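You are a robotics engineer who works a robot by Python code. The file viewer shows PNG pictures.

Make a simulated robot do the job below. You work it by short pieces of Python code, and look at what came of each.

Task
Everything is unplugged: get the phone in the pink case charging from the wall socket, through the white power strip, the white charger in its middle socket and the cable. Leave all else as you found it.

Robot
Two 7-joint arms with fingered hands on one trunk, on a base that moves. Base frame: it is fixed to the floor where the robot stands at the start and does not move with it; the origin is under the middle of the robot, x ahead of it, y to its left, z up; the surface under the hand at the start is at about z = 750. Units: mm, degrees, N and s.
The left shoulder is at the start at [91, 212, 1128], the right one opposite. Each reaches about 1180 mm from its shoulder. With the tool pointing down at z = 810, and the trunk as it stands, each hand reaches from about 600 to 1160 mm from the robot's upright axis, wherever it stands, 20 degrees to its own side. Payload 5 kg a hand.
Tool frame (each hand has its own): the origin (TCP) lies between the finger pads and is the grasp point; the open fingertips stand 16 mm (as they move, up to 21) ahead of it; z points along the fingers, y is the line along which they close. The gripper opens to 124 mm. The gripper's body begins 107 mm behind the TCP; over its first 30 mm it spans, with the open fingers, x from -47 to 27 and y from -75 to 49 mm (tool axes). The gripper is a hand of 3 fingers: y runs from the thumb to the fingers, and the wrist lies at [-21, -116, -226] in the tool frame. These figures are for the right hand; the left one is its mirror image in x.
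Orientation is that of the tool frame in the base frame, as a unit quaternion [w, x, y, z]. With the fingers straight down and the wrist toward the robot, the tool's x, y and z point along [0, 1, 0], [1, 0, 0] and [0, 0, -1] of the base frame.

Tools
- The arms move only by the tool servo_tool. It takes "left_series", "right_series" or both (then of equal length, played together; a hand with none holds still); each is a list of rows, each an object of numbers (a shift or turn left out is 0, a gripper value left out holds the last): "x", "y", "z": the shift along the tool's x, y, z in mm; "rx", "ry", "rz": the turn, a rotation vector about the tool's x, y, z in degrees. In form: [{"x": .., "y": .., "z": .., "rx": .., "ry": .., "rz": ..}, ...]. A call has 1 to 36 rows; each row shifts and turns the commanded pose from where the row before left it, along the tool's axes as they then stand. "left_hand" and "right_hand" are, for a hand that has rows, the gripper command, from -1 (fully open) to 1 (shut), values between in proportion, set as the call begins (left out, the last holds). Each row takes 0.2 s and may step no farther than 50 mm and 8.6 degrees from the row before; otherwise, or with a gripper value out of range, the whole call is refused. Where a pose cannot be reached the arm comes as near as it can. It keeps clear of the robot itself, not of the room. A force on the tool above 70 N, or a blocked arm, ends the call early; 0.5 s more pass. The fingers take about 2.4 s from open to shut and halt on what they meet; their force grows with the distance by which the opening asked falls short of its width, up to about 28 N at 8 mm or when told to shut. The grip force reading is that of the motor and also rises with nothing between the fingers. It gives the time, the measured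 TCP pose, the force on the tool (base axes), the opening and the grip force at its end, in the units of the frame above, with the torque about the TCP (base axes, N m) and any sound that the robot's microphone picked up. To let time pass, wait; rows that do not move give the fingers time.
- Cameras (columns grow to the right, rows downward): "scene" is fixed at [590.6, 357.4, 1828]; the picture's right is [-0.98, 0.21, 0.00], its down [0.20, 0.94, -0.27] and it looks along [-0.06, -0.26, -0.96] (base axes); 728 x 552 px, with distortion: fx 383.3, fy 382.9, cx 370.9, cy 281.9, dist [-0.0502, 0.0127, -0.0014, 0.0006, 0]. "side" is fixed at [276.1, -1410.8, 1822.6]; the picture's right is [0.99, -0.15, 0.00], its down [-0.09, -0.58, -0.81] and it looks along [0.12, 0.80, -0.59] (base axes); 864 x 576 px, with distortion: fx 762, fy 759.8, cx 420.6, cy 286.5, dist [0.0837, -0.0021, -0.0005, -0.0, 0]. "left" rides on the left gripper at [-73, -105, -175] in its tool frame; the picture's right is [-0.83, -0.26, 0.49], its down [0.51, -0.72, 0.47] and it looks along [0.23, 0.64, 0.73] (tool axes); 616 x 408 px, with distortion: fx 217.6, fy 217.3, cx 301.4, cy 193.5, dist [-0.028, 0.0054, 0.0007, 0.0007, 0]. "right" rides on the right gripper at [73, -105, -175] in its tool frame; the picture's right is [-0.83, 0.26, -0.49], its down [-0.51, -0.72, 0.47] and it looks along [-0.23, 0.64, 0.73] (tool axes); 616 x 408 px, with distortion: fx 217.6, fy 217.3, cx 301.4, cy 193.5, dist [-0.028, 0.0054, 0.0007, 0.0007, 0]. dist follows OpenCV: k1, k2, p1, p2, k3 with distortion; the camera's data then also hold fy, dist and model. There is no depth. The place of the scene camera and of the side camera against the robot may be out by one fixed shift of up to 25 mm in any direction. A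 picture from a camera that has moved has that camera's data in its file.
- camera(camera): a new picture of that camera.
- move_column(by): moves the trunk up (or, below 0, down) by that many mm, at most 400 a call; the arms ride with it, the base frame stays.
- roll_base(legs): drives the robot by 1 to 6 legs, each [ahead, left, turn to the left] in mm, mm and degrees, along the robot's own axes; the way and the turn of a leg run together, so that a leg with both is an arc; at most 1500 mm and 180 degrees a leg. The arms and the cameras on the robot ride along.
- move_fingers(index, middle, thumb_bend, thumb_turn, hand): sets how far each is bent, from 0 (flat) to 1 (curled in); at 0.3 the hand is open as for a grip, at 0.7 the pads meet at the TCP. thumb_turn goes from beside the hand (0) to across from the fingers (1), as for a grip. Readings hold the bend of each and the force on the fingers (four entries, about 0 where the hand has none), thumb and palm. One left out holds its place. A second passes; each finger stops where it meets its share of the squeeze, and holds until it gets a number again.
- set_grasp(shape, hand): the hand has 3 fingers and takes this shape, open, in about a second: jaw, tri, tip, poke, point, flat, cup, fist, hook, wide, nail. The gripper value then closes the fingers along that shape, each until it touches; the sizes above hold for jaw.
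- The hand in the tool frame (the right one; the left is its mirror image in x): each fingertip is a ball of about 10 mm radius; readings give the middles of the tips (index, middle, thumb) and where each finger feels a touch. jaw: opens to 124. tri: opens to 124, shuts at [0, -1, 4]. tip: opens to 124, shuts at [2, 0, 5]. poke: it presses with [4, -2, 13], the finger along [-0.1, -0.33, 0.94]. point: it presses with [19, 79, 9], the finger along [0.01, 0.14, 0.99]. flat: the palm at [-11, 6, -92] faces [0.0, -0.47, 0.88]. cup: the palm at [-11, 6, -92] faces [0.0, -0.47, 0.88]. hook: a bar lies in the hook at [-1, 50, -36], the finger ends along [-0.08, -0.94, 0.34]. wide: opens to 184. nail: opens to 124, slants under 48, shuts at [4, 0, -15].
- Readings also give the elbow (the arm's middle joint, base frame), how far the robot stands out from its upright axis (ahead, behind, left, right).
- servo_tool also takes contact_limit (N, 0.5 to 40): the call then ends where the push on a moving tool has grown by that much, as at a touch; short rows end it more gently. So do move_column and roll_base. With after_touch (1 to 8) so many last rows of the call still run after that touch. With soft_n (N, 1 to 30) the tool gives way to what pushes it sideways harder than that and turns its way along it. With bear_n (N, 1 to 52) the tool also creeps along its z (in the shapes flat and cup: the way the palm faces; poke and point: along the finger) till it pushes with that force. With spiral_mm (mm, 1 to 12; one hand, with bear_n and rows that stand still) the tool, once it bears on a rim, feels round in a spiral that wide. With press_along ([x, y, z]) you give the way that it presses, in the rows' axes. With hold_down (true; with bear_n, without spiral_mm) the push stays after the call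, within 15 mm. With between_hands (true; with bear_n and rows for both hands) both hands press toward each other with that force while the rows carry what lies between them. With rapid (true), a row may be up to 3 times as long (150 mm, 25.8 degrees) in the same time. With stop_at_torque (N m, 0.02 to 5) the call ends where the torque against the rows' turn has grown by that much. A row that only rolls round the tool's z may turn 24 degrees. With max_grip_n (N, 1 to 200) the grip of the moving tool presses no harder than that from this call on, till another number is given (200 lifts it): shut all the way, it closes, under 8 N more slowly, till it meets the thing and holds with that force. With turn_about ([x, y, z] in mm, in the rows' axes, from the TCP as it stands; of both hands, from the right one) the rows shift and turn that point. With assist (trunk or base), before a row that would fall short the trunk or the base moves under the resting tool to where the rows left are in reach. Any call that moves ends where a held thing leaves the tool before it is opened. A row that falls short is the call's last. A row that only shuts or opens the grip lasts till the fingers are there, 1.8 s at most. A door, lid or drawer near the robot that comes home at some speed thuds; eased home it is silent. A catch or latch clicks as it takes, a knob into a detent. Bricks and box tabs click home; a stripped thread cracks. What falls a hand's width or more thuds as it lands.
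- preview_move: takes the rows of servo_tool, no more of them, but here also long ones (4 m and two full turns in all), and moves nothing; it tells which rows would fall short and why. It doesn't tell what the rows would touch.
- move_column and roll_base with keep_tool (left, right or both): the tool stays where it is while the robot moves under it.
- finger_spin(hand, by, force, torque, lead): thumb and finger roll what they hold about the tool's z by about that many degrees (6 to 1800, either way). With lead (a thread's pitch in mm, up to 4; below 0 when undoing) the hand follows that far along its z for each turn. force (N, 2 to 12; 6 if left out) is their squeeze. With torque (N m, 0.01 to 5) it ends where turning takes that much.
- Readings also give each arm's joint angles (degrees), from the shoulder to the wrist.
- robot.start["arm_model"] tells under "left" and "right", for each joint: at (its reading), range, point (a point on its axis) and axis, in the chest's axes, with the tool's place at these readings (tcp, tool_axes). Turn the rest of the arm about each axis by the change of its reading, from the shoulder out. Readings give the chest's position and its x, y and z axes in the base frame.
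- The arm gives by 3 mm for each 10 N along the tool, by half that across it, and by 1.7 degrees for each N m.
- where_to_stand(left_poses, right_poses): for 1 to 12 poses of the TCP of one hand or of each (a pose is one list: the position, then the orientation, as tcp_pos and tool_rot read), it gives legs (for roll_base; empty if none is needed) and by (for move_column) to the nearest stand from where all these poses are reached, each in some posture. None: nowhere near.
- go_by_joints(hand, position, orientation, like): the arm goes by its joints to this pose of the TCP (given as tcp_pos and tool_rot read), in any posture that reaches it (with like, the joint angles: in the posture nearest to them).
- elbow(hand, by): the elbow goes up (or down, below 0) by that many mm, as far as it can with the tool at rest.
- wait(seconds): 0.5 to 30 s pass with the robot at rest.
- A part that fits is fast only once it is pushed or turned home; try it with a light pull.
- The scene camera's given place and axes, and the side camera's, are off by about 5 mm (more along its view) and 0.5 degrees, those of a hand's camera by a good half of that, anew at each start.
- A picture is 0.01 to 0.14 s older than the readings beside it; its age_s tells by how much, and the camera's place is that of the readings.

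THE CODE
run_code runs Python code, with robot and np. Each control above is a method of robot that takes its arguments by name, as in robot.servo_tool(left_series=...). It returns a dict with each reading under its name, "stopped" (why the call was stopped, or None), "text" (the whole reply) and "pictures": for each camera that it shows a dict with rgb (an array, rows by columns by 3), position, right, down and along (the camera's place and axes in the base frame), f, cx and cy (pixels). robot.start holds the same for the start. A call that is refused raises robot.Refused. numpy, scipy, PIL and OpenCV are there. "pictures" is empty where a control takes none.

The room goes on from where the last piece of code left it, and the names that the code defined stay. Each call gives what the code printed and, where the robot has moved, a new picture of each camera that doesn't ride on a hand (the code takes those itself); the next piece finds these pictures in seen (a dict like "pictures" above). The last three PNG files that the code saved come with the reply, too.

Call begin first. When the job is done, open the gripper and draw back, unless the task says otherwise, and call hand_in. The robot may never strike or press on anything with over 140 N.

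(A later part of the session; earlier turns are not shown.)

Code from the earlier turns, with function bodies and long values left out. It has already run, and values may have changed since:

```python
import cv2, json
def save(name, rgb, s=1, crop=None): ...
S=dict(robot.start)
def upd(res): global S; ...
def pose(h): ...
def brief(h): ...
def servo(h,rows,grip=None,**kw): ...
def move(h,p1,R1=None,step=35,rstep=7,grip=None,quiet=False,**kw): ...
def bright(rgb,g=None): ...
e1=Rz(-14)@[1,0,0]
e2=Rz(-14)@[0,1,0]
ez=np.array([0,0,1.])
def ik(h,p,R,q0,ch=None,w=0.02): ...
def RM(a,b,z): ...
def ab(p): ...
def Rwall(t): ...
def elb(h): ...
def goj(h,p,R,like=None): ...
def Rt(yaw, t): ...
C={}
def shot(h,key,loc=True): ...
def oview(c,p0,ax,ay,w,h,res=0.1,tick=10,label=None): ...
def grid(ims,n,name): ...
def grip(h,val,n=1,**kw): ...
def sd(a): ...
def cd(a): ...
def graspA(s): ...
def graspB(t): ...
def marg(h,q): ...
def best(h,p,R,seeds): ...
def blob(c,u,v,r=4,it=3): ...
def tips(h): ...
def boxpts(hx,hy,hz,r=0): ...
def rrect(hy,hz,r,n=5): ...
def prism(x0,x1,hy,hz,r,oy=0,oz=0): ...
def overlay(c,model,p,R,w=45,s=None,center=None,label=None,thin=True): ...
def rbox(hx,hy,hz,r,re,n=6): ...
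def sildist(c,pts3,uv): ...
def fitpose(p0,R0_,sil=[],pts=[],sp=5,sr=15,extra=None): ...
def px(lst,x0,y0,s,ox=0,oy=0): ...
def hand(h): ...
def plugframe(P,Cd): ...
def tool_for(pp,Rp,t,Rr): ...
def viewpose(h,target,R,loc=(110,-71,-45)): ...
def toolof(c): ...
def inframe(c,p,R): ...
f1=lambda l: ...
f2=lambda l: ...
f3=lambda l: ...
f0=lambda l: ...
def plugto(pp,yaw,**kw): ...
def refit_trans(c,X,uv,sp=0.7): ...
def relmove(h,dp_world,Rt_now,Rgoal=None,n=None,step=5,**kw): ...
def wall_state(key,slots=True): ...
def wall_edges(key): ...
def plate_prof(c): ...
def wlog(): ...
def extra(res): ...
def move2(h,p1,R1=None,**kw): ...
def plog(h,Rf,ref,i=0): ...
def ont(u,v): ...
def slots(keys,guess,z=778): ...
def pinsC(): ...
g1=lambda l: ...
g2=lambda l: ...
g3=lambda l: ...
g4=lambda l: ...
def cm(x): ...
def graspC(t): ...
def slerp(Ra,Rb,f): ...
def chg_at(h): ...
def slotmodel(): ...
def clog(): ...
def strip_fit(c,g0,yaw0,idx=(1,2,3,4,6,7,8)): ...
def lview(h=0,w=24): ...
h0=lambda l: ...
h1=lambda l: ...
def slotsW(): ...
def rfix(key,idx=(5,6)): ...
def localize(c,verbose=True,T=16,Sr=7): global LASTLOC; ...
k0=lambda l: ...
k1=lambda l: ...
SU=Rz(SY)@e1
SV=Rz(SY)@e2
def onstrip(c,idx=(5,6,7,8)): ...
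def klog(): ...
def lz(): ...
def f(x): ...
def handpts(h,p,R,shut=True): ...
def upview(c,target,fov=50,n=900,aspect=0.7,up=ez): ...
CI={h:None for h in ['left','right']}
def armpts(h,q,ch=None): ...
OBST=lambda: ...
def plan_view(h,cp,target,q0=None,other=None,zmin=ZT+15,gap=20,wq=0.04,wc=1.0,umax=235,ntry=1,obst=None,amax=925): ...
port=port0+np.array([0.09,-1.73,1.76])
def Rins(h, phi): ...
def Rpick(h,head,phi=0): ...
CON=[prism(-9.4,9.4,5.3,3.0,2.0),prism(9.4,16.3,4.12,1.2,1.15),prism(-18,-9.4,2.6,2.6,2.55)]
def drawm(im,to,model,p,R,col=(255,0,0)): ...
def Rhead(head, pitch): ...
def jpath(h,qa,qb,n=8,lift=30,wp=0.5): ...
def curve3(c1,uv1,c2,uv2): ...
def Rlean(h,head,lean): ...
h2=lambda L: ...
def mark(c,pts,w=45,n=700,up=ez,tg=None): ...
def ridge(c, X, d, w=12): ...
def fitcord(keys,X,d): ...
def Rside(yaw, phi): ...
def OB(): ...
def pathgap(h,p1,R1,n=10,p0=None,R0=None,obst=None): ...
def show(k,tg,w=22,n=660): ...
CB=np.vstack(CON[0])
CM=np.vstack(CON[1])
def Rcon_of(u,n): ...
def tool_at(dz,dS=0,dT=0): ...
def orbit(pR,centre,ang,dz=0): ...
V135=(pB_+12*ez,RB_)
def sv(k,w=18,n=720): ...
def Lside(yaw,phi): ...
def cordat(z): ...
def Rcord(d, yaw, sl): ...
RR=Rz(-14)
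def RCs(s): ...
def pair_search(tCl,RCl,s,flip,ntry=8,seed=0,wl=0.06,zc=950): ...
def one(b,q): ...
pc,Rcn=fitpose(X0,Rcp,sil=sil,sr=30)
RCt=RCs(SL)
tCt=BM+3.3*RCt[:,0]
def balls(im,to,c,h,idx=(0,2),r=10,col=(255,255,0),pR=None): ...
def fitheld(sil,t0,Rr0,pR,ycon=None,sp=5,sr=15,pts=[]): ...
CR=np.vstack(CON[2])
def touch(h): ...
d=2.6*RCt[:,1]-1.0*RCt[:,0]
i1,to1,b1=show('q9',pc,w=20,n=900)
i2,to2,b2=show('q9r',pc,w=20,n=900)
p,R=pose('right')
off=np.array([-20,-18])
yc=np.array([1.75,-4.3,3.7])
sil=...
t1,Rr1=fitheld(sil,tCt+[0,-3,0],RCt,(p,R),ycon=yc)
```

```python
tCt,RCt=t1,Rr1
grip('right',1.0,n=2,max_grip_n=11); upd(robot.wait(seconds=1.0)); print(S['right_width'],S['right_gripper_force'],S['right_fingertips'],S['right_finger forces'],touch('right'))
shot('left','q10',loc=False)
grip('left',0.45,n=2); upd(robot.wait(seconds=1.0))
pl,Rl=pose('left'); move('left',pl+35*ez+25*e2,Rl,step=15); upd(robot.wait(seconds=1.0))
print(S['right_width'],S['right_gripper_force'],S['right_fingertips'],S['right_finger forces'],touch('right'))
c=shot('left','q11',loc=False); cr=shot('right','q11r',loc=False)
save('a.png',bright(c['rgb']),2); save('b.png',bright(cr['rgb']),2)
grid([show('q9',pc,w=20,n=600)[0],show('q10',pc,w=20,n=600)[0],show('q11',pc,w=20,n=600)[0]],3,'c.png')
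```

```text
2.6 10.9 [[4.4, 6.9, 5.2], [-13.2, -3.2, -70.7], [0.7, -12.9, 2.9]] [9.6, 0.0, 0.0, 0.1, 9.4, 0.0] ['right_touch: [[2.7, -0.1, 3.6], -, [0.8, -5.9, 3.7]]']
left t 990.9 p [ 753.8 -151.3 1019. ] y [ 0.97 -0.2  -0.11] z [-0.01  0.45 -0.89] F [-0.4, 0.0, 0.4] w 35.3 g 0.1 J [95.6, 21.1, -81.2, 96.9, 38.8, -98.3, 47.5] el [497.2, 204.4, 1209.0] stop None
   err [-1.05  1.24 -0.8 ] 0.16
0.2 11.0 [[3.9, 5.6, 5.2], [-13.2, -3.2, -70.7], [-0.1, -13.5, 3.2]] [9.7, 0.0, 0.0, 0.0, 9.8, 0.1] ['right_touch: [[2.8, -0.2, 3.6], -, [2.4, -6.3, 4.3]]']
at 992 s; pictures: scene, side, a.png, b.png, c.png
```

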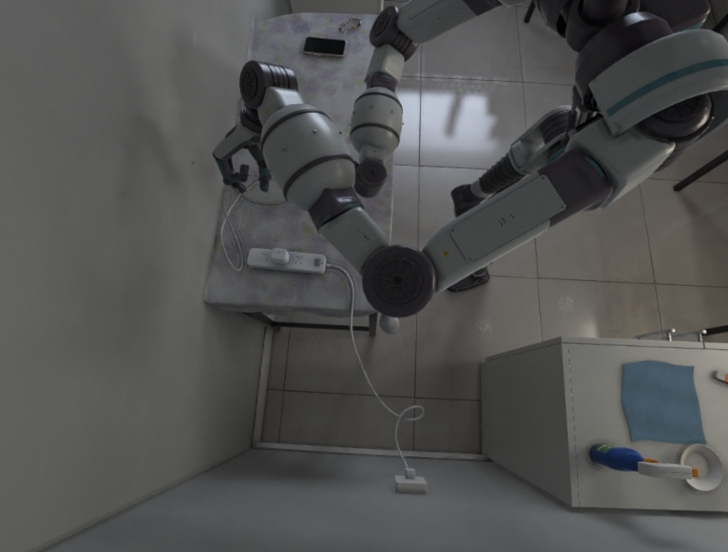

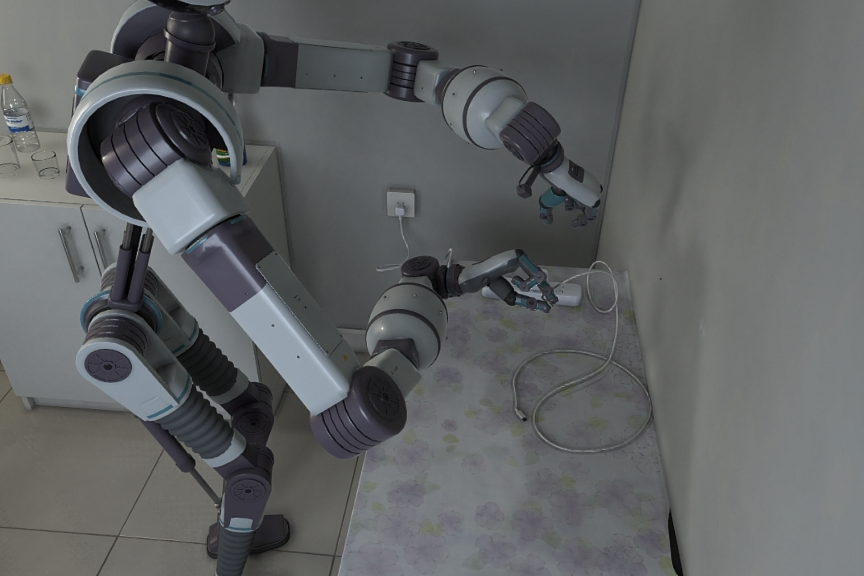

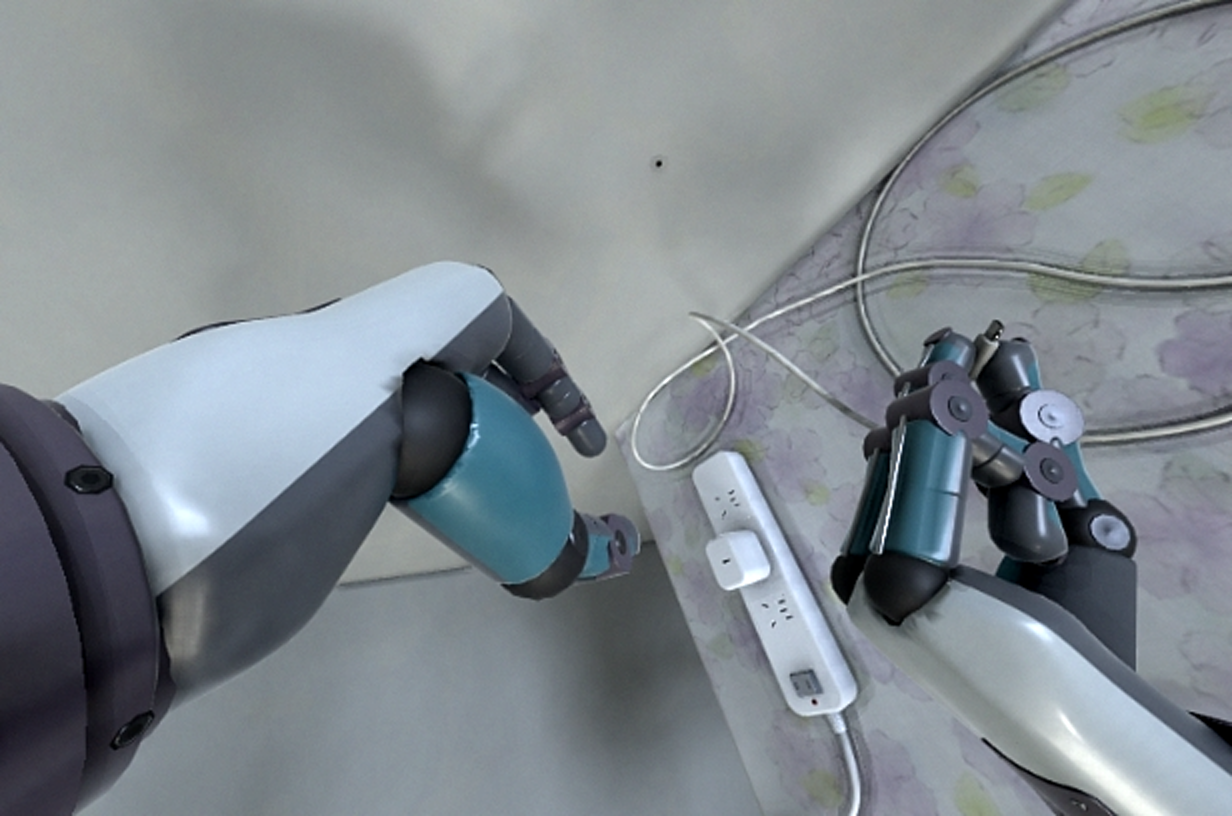

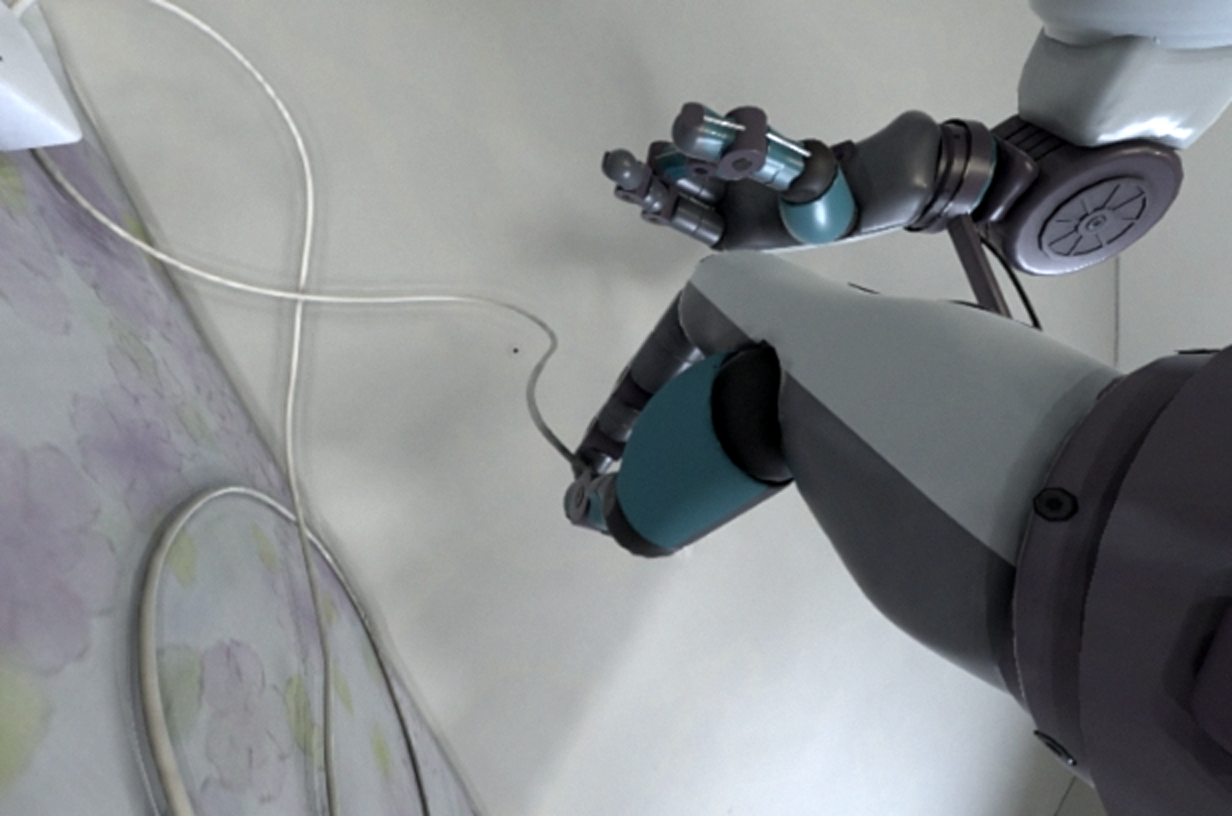

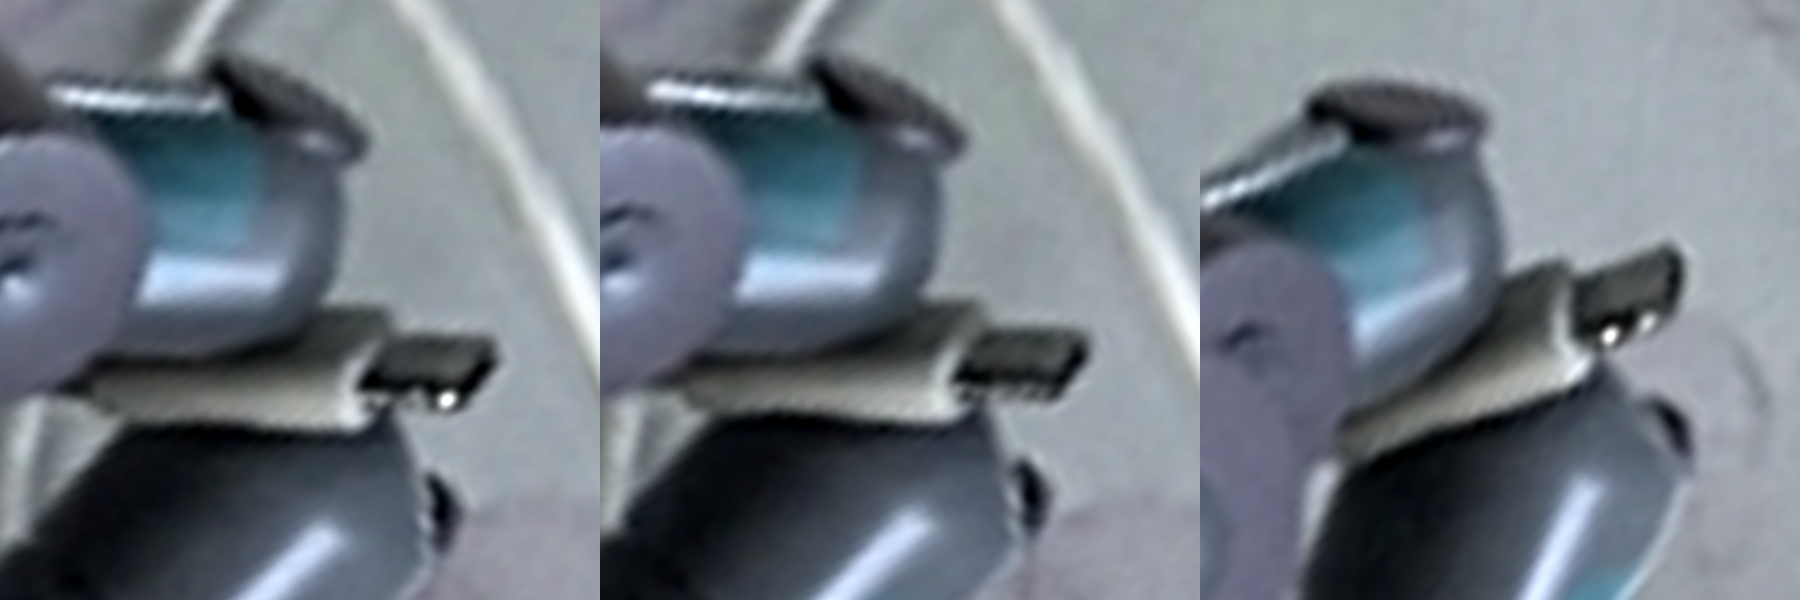

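```python
for nm in ('V105','V135','V175'):
    V=globals()[nm]; p_,R_=V[0],V[1]; q_,e_=ik('left',p_,R_,[67,35,-50,68,116,-45,-94]); cp=p_+R_@CI['left']['position']
    print(nm,ab(p_).round(0),'cam',ab(cp).round(0),'dist',np.linalg.norm(cp-port).round(0),q_.round(0),round(e_,1))
p_,R_=tool_at(30); print(ab(p_),RR.T@R_, ik('right',p_,R_,[55,46,-54,123,18,-50,111]))
```

```text
V105 [895. 137. 809.] cam [714. 231. 878.] dist 123.0 [  67.   25.  -51.   56.  115.  -44. -100.] 0.0
V135 [884. 197. 801.] cam [679. 199. 870.] dist 108.0 [ 56.  28. -42.  73.  71. -24. -54.] 0.0
V175 [799. 273. 797.] cam [646. 138. 866.] dist 106.0 [ 37. -22.  23.  92.   1. -37. -53.] 0.0
[744.92 121.43 870.36] [[ 0.16  0.96  0.21]
 [ 0.53 -0.26  0.8 ]
 [ 0.83 -0.01 -0.56]] (array([ 49.98,  24.97, -55.98, 102.33,  -5.24, -51.07, 119.67]), np.float64(0.005046633707270572))
at 992 s; pictures: none, as the robot has not moved
```

```python
qa=np.array(S['left_joint angles']); pV=V135[0]+90*ez+20*e2-30*e1; qb,e_=ik('left',pV,V135[1],[67,35,-50,68,116,-45,-94]); print(qb,e_)
path=jpath('left',qa,qb,n=6,lift=30)
p0,R0=pose('left')
for p_,R_,q_ in path:
    pathgap('left',p_,R_,p0=p0,R0=R0,n=3); p0,R0=p_,R_
```

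```text
[ 53.12  31.86 -33.26  85.33  62.13 -34.15 -43.63] 0.022921570192972456
[ 90.  26. -72.  96.  43. -88.  32.] tcp [ 784.   65. 1012.] head 77 pitch -18 y [ 0.97 -0.17 -0.15] zmin 990 el [ 399.  349. 1178.]
[ 84.  30. -64.  95.  47. -78.  17.] tcp [ 800.   95. 1001.] head 68 pitch -13 y [ 0.93 -0.36 -0.09] zmin 979 el [ 363.  374. 1142.]
[ 76.  33. -55.  94.  51. -67.   2.] tcp [815. 125. 983.] head 60 pitch -10 y [ 0.86 -0.5   0.03] zmin 961 el [ 326.  388. 1103.]
[ 68.  34. -47.  92.  55. -56. -13.] tcp [829. 155. 958.] head 56 pitch -12 y [ 0.79 -0.59  0.18] zmin 936 el [ 288.  391. 1063.]
[ 60.  34. -40.  89.  58. -45. -28.] tcp [842. 186. 927.] head 55 pitch -16 y [ 0.71 -0.62  0.33] zmin 905 el [ 253.  383. 1023.]
[ 53.  32. -33.  85.  62. -34. -44.] tcp [854. 217. 891.] head 58 pitch -21 y [ 0.65 -0.61  0.45] zmin 869 el [223. 364. 985.]
path gap 73 zmin 990 amax 852 rot 13
path gap 105 zmin 979 amax 861 rot 13
path gap 135 zmin 961 amax 865 rot 12
path gap 129 zmin 936 amax 874 rot 11
path gap 117 zmin 905 amax 880 rot 10
path gap 113 zmin 869 amax 884 rot 10
at 992 s; pictures: none, as the robot has not moved
```

```python
for p_,R_,q_ in path: move('left',p_,R_,quiet=True)
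brief('left')
p_,R_=tool_at(70); pm=RM(735,-20,940); Rm=slerp(pose('right')[1],R_,0.6)
pathgap('right',pm,Rm); pathgap('right',p_,R_,p0=pm,R0=Rm)
move('right',pm,Rm,rstep=4,step=15); print(S['right_width'],S['right_fingertips'],S['right_finger forces'],touch('right'))
c=shot('left','r1',loc=False); cr=shot('right','r1r',loc=False)
save('a.png',bright(c['rgb']),2); save('b.png',bright(cr['rgb']),2)
```

```text
left t 998.3 p [879.7   2.  891.2] y [ 0.48 -0.76  0.44] z [ 0.56 -0.12 -0.82] F [0.4, -0.4, -0.5] w 35.3 g 0.0 J [73.5, 44.7, -70.2, 85.5, 61.4, -14.7, -18.5] el [349.8, 373.6, 1110.1] stop None
path gap 129 zmin 829 amax 767 rot 66
path gap 57 zmin 888 amax 789 rot 44
right t 1002.1 p [ 707.5 -197.3  940.9] y [ 0.79 -0.4   0.47] z [ 0.56  0.13 -0.82] F [0.2, 1.1, -0.3] w 1.3 g 11.3 J [47.4, 29.2, -52.6, 119.1, -20.8, -80.8, 85.7] el [270.9, -566.3, 946.5] stop None
   err [-0.83 -0.08  0.9 ] 0.48
1.3 [[3.9, 5.6, 5.2], [-13.2, -3.2, -70.7], [1.0, -12.9, 2.9]] [9.4, 0.0, 0.0, 0.1, 9.6, 0.1] ['right_touch: [[2.9, 0.1, 4.0], -, [2.0, -6.1, 4.6]]']
at 1003 s; pictures: scene, side, a.png, b.png
```

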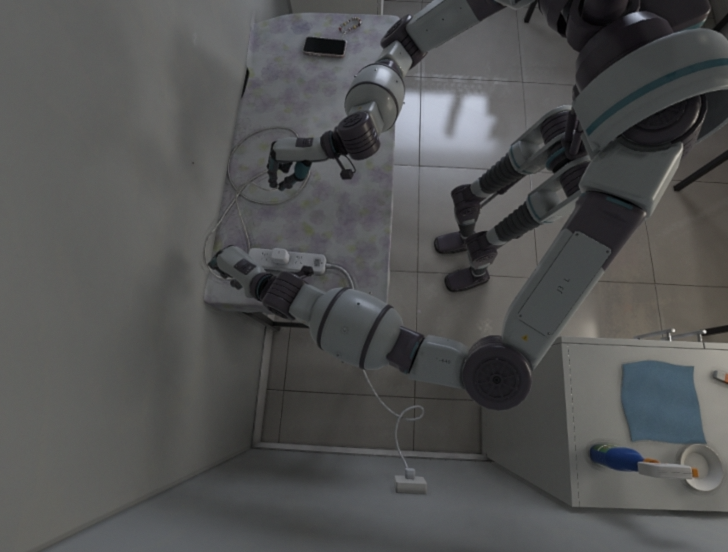

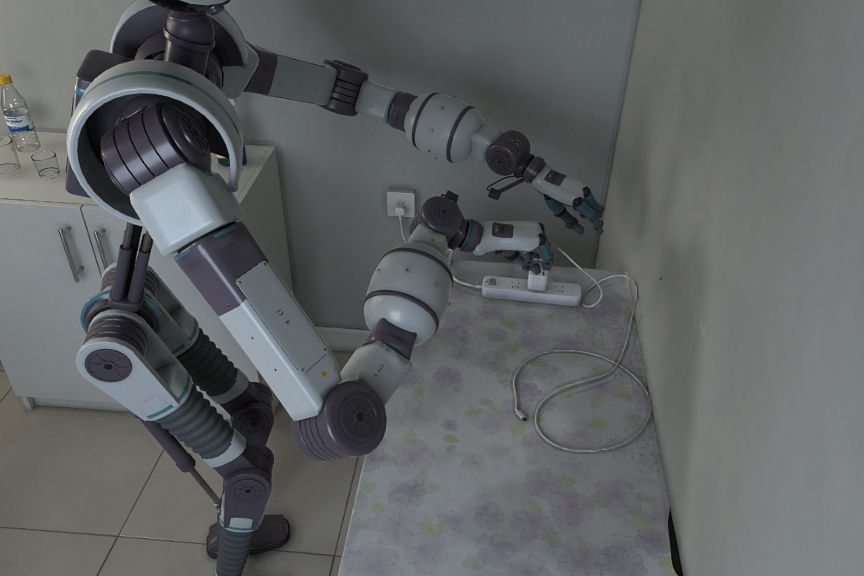

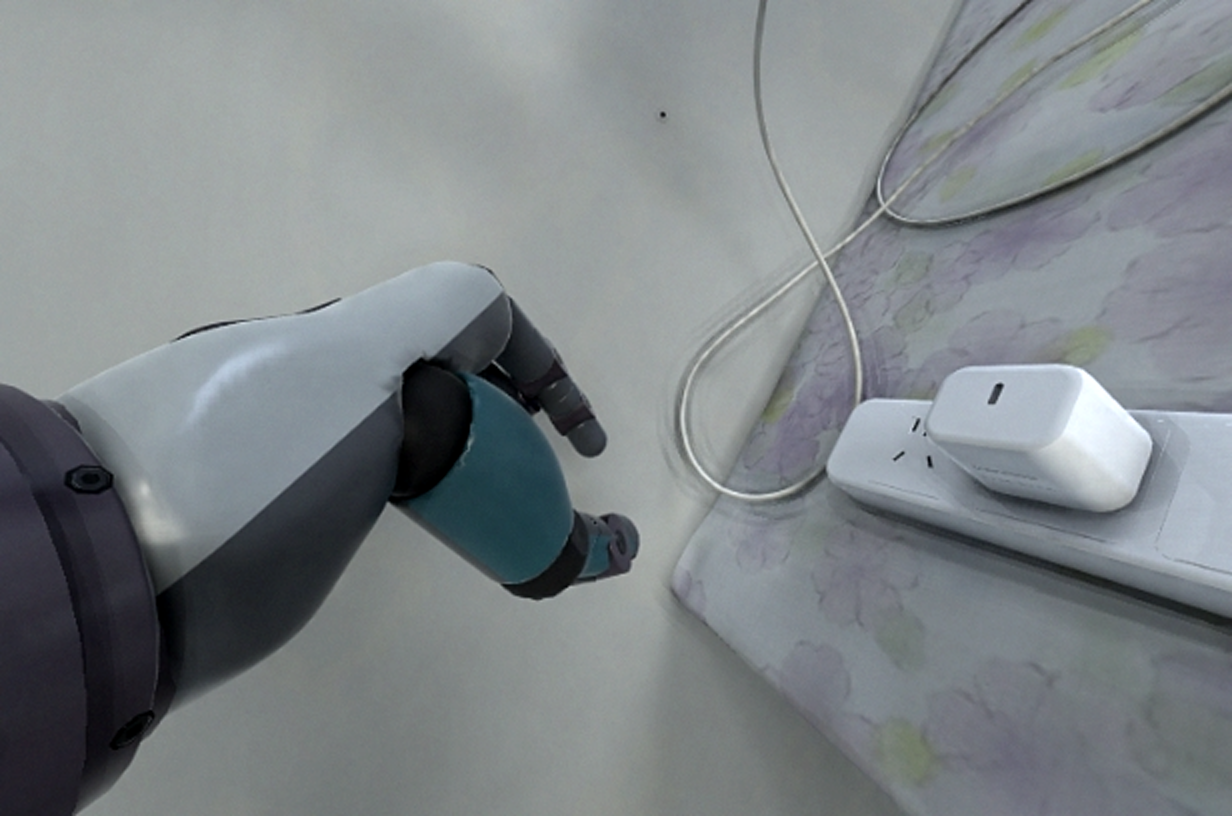

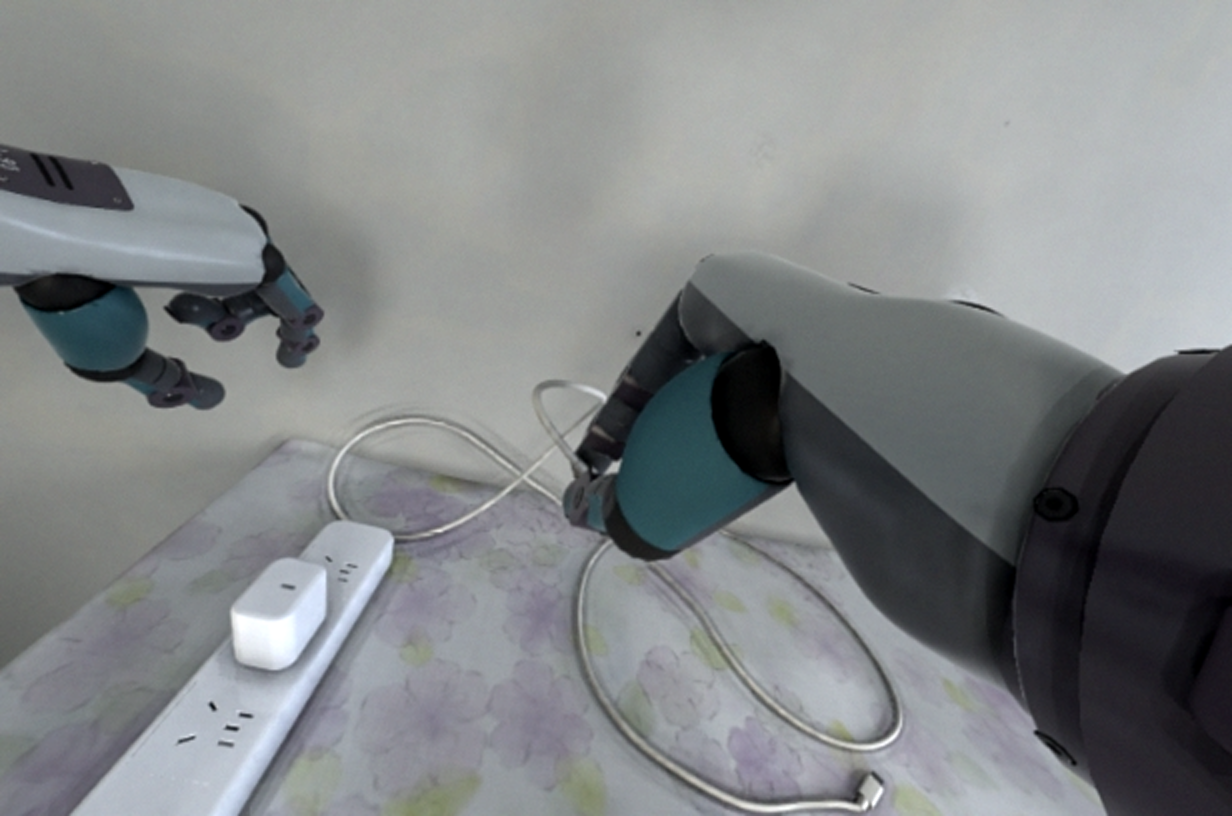

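```python
p_,R_=tool_at(70); move('right',p_,R_,rstep=4,step=15); p_,R_=tool_at(20); move('right',p_,R_,step=15)
print(S['right_width'],S['right_fingertips'],S['right_finger forces'],touch('right'))
cr=shot('right','r2r',loc=False); save('b.png',bright(cr['rgb']),2)
TG=port+8*ez
pl_,Rl_,ql_=plan_view('left',port+RR@np.array([-45,90,55.]),TG,ntry=3)
pl2_,Rl2_,ql2_=plan_view('left',port+RR@np.array([-100,15,50.]),TG,ntry=3)
```

```text
right t 1008.3 p [752.1 -60.5 910.1] y [ 0.87 -0.49 -0.01] z [ 0.4   0.73 -0.55] F [-0.7, 1.2, 0.3] w 1.4 g 10.9 J [43.2, 18.7, -43.5, 105.5, -2.1, -53.8, 104.6] el [261.4, -489.7, 904.9] stop None
   err [-0.07  1.89 -0.26] 0.6
right t 1009.7 p [752.5 -63.1 858.7] y [ 0.87 -0.49 -0.02] z [ 0.4   0.73 -0.56] F [-1.0, -0.3, -0.6] w 1.6 g 10.9 J [40.9, 18.0, -43.6, 101.5, -4.9, -49.5, 105.5] el [244.1, -485.5, 894.8] stop None
   err [ 0.33 -0.71 -1.66] 0.29
1.6 [[5.1, 5.6, 4.6], [-13.2, -3.2, -70.7], [0.1, -13.4, 2.6]] [10.2, 0.0, 0.0, 0.0, 10.2, 0.1] ['right_touch: [[2.7, -1.2, 4.0], -, [1.6, -5.5, 4.6]]']
left cost 1 camerr [-0. -0.  0.] tcp [903. 163. 911.] q [ 77.  40. -82.  77.  43.  16. -27.] gap 56 zmin 859 el [ 290.  422. 1112.] uv [506.  44.]
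left cost 1 camerr [0. 0. 0.] tcp [852. 112. 910.] q [ 64.  40. -69.  86.  60.  17. -34.] gap 20 zmin 853 el [ 240.  412. 1048.] uv [425. 318.]
at 1010 s; pictures: scene, side, b.png
```

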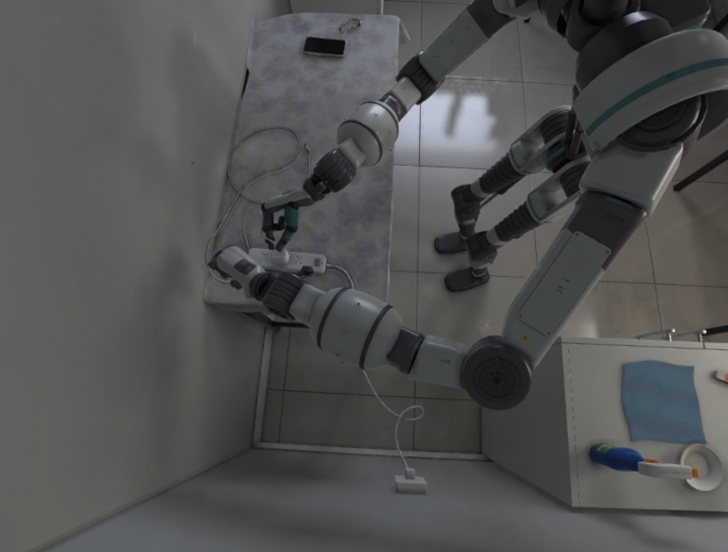

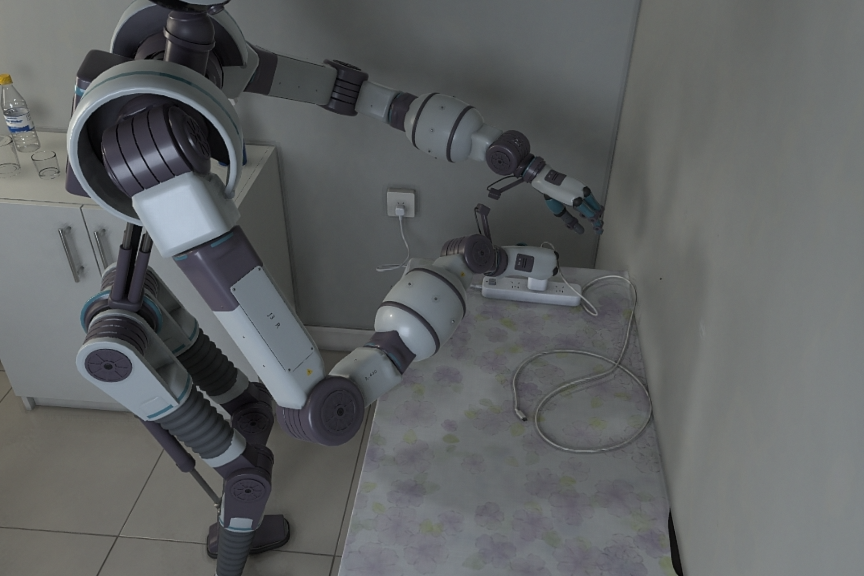

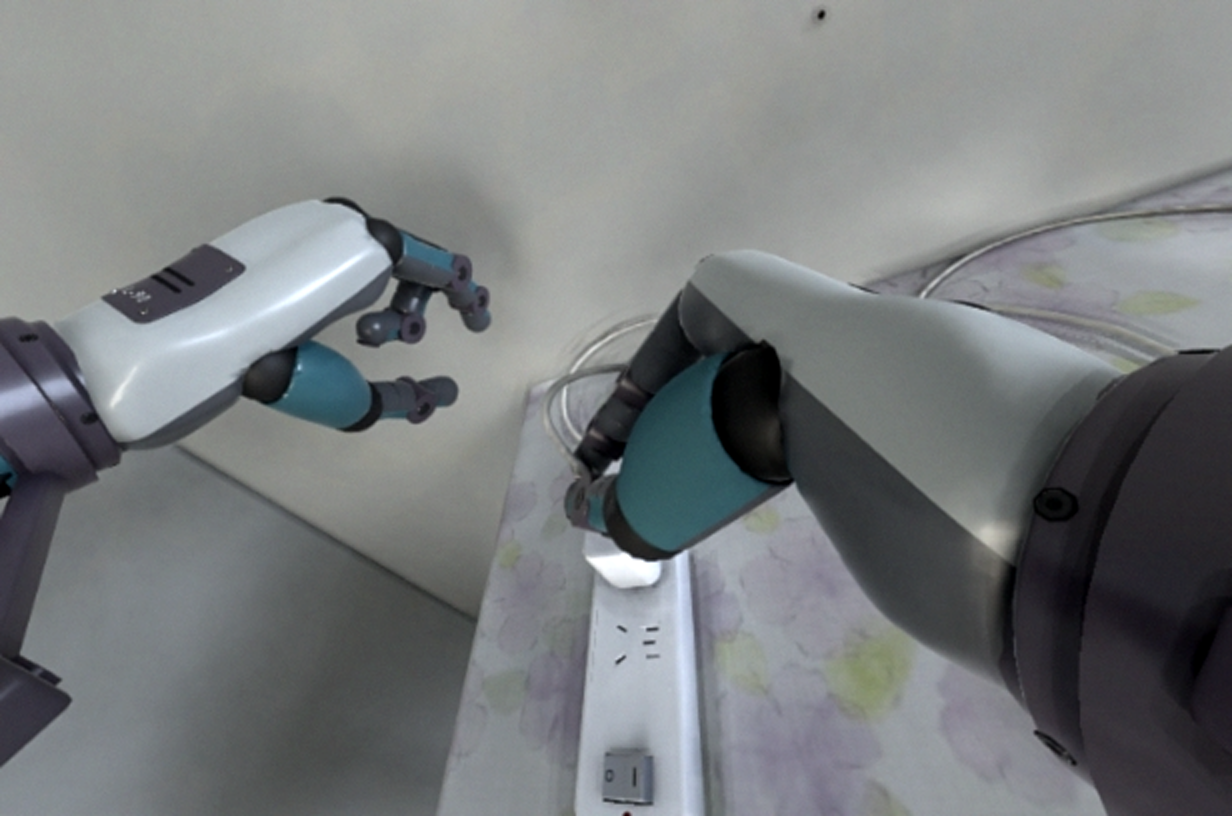

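```python
Po,ro=OBST(); cordP=np.array([RM(*p) for p in [(745,122,885),(760,125,910),(790,120,905),(820,105,880),(850,90,830),(870,90,780),(880,150,760),(920,185,780),(950,150,820)]])
OB2=(np.vstack([Po,cordP]),np.r_[ro,[14]*len(cordP)])
VA=plan_view('left',port+RR@np.array([-25,100,50.]),TG,ntry=4,obst=OB2,wq=0.08)
VB=plan_view('left',port+RR@np.array([-100,15,45.]),TG,ntry=4,obst=OB2,wq=0.08)
VC=plan_view('left',port+RR@np.array([-70,75,45.]),TG,ntry=4,obst=OB2,wq=0.08)
```

```text
left cost 14 camerr [-1.  1. -0.] tcp [903. 131. 920.] q [ 85.  37. -94.  69.  32.  33. -11.] gap 20 zmin 854 el [ 326.  411. 1146.] uv [508.  43.]
left cost 23 camerr [0. 0. 0.] tcp [839. 204. 808.] q [ 53.  35. -52.  87.  -1. -25.  30.] gap 20 zmin 786 el [209. 377. 990.] uv [367. 169.]
left cost 1 camerr [-0.  0.  0.] tcp [872. 213. 787.] q [ 70.  37. -71.  74.  53. -13. -16.] gap 20 zmin 765 el [ 276.  403. 1068.] uv [405.  72.]
at 1010 s; pictures: none, as the robot has not moved
```

```python
VC=(VC[0]+8*ez+5*e2,VC[1])
pathgap('left',*VC,obst=OB2)
move('left',VC[0]+40*ez,VC[1],grip=0.9,quiet=True); move('left',*VC,contact_limit=6); upd(robot.wait(seconds=0.6))
shot('left','r3',loc=False)
def look(k,w=24,n=900,tg=None,model=True):
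    im,to,b=upview(C[k],port+12*ez if tg is None else tg,w,n=n,aspect=1.0); p,R=pose('right')
    im2=drawm(im,to,CON,p+R@tCt,R@RCt) if model else im.copy()
    ring=rrect(4.3,1.4,1.3); ring=np.array(ring); ring=ring if ring.shape[1]==2 else ring[:,-2:]
    cv2.polylines(im2,[np.round(to(port+ring[:,:1]*SV+ring[:,1:]*SU)*8).astype(np.int32)],True,(0,255,255),1,cv2.LINE_AA,3)
    return im,im2,to,b
im,im2,to1,b1=look('r3'); grid([im,im2],2,'a.png'); save('b.png',bright(C['r3']['rgb']),2)
```

```text
path gap 24 zmin 773 amax 905 rot 5
left t 1013.5 p [898.8  -0.1 796.6] y [ 0.54 -0.76  0.37] z [ 0.53 -0.03 -0.85] F [-0.1, -0.3, 0.2] w 6.7 g 0.0 J [69.8, 37.7, -69.8, 75.2, 53.7, -14.4, -16.7] el [362.2, 328.0, 1069.7] stop None
   err [ 0.15 -0.37  1.11] 0.36
at 1015 s; pictures: scene, side, a.png, b.png
```

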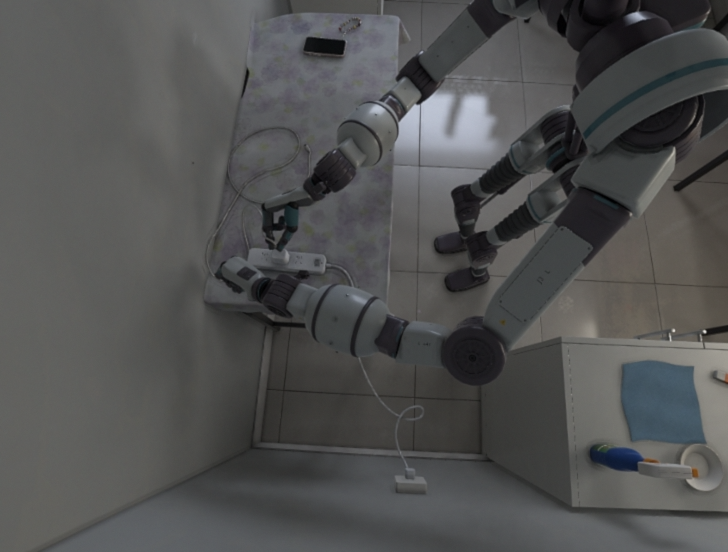

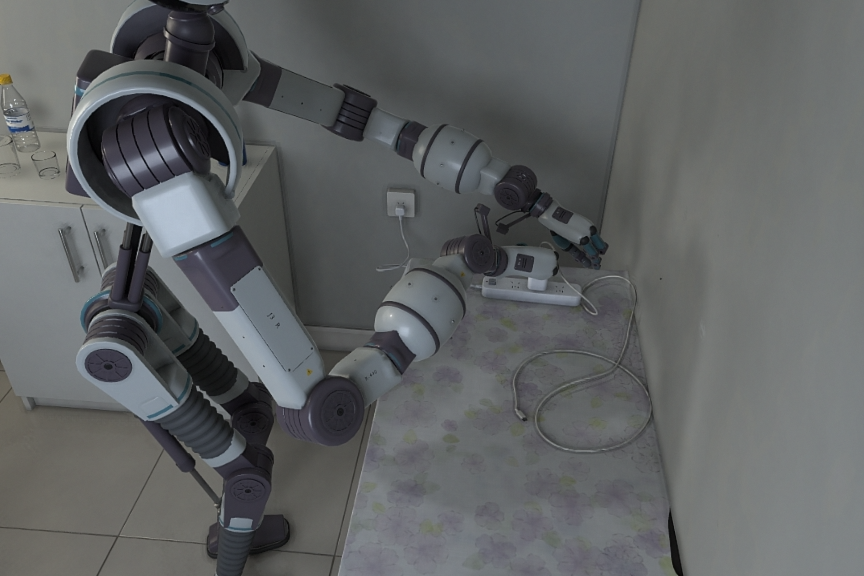

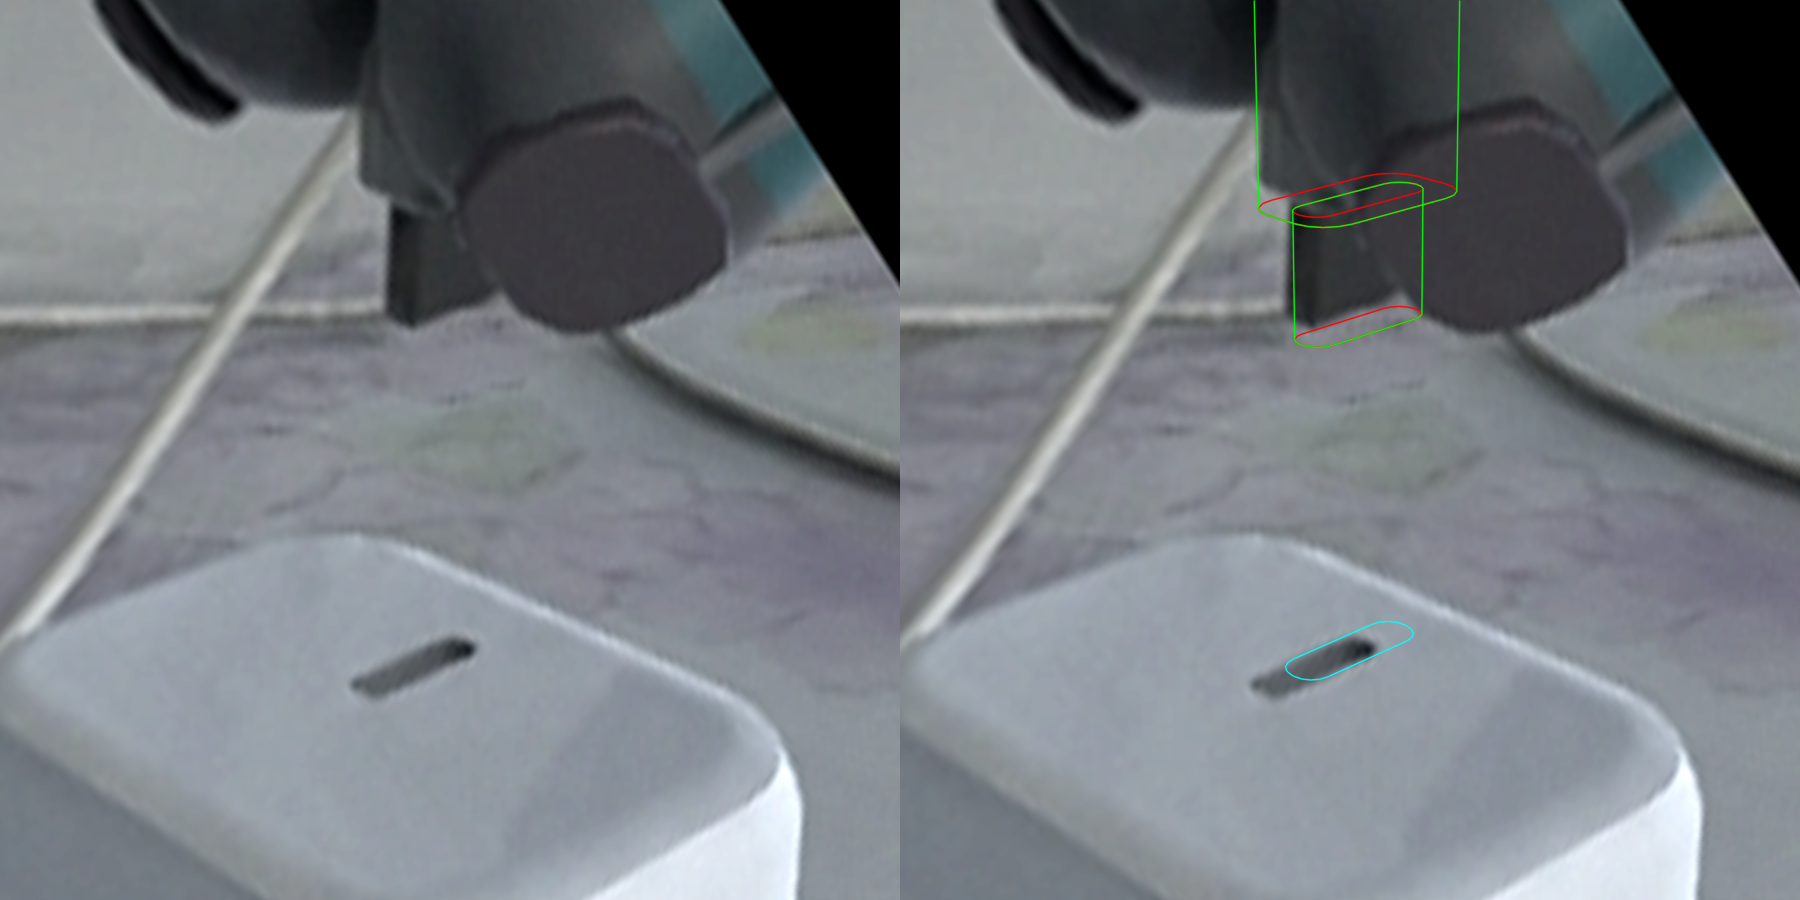

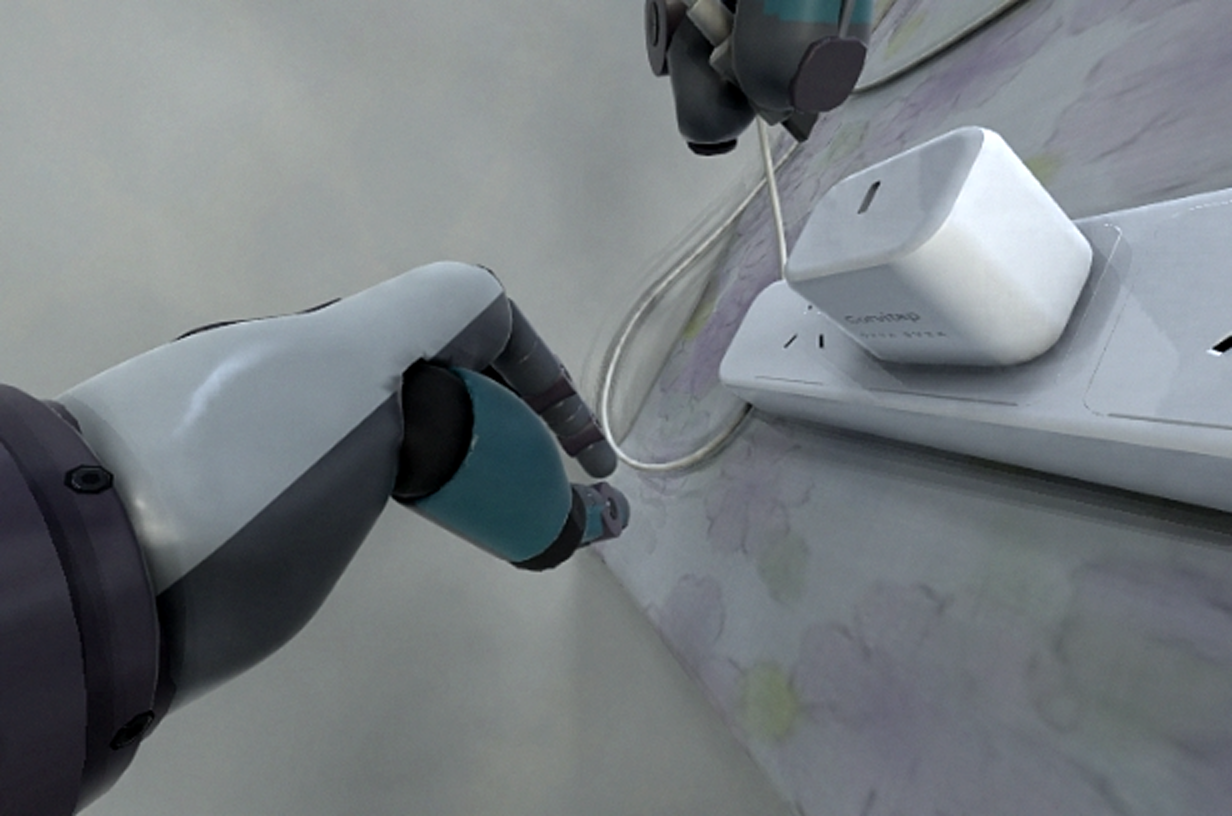

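```python
VB=(VB[0]+5*ez+5*e2,VB[1])
g=pathgap('left',*VB,obst=OB2)
move('left',*VB,contact_limit=6); upd(robot.wait(seconds=0.6))
shot('left','r4',loc=False)
im,im2,to2,b2=look('r4'); grid([im,im2],2,'a.png')
```

```text
path gap 24 zmin 774 amax 905 rot 18
left t 1019.9 p [864.6   2.3 814.9] y [ 0.68 -0.55  0.49] z [ 0.61  0.03 -0.8 ] F [-0.7, -0.8, 0.2] w 6.7 g 0.1 J [45.6, 29.1, -36.5, 87.8, 12.9, -26.1, 4.8] el [264.2, 278.0, 942.6] stop None
   err [-0.5   2.52  2.13] 0.44
at 1021 s; pictures: scene, side, a.png
```

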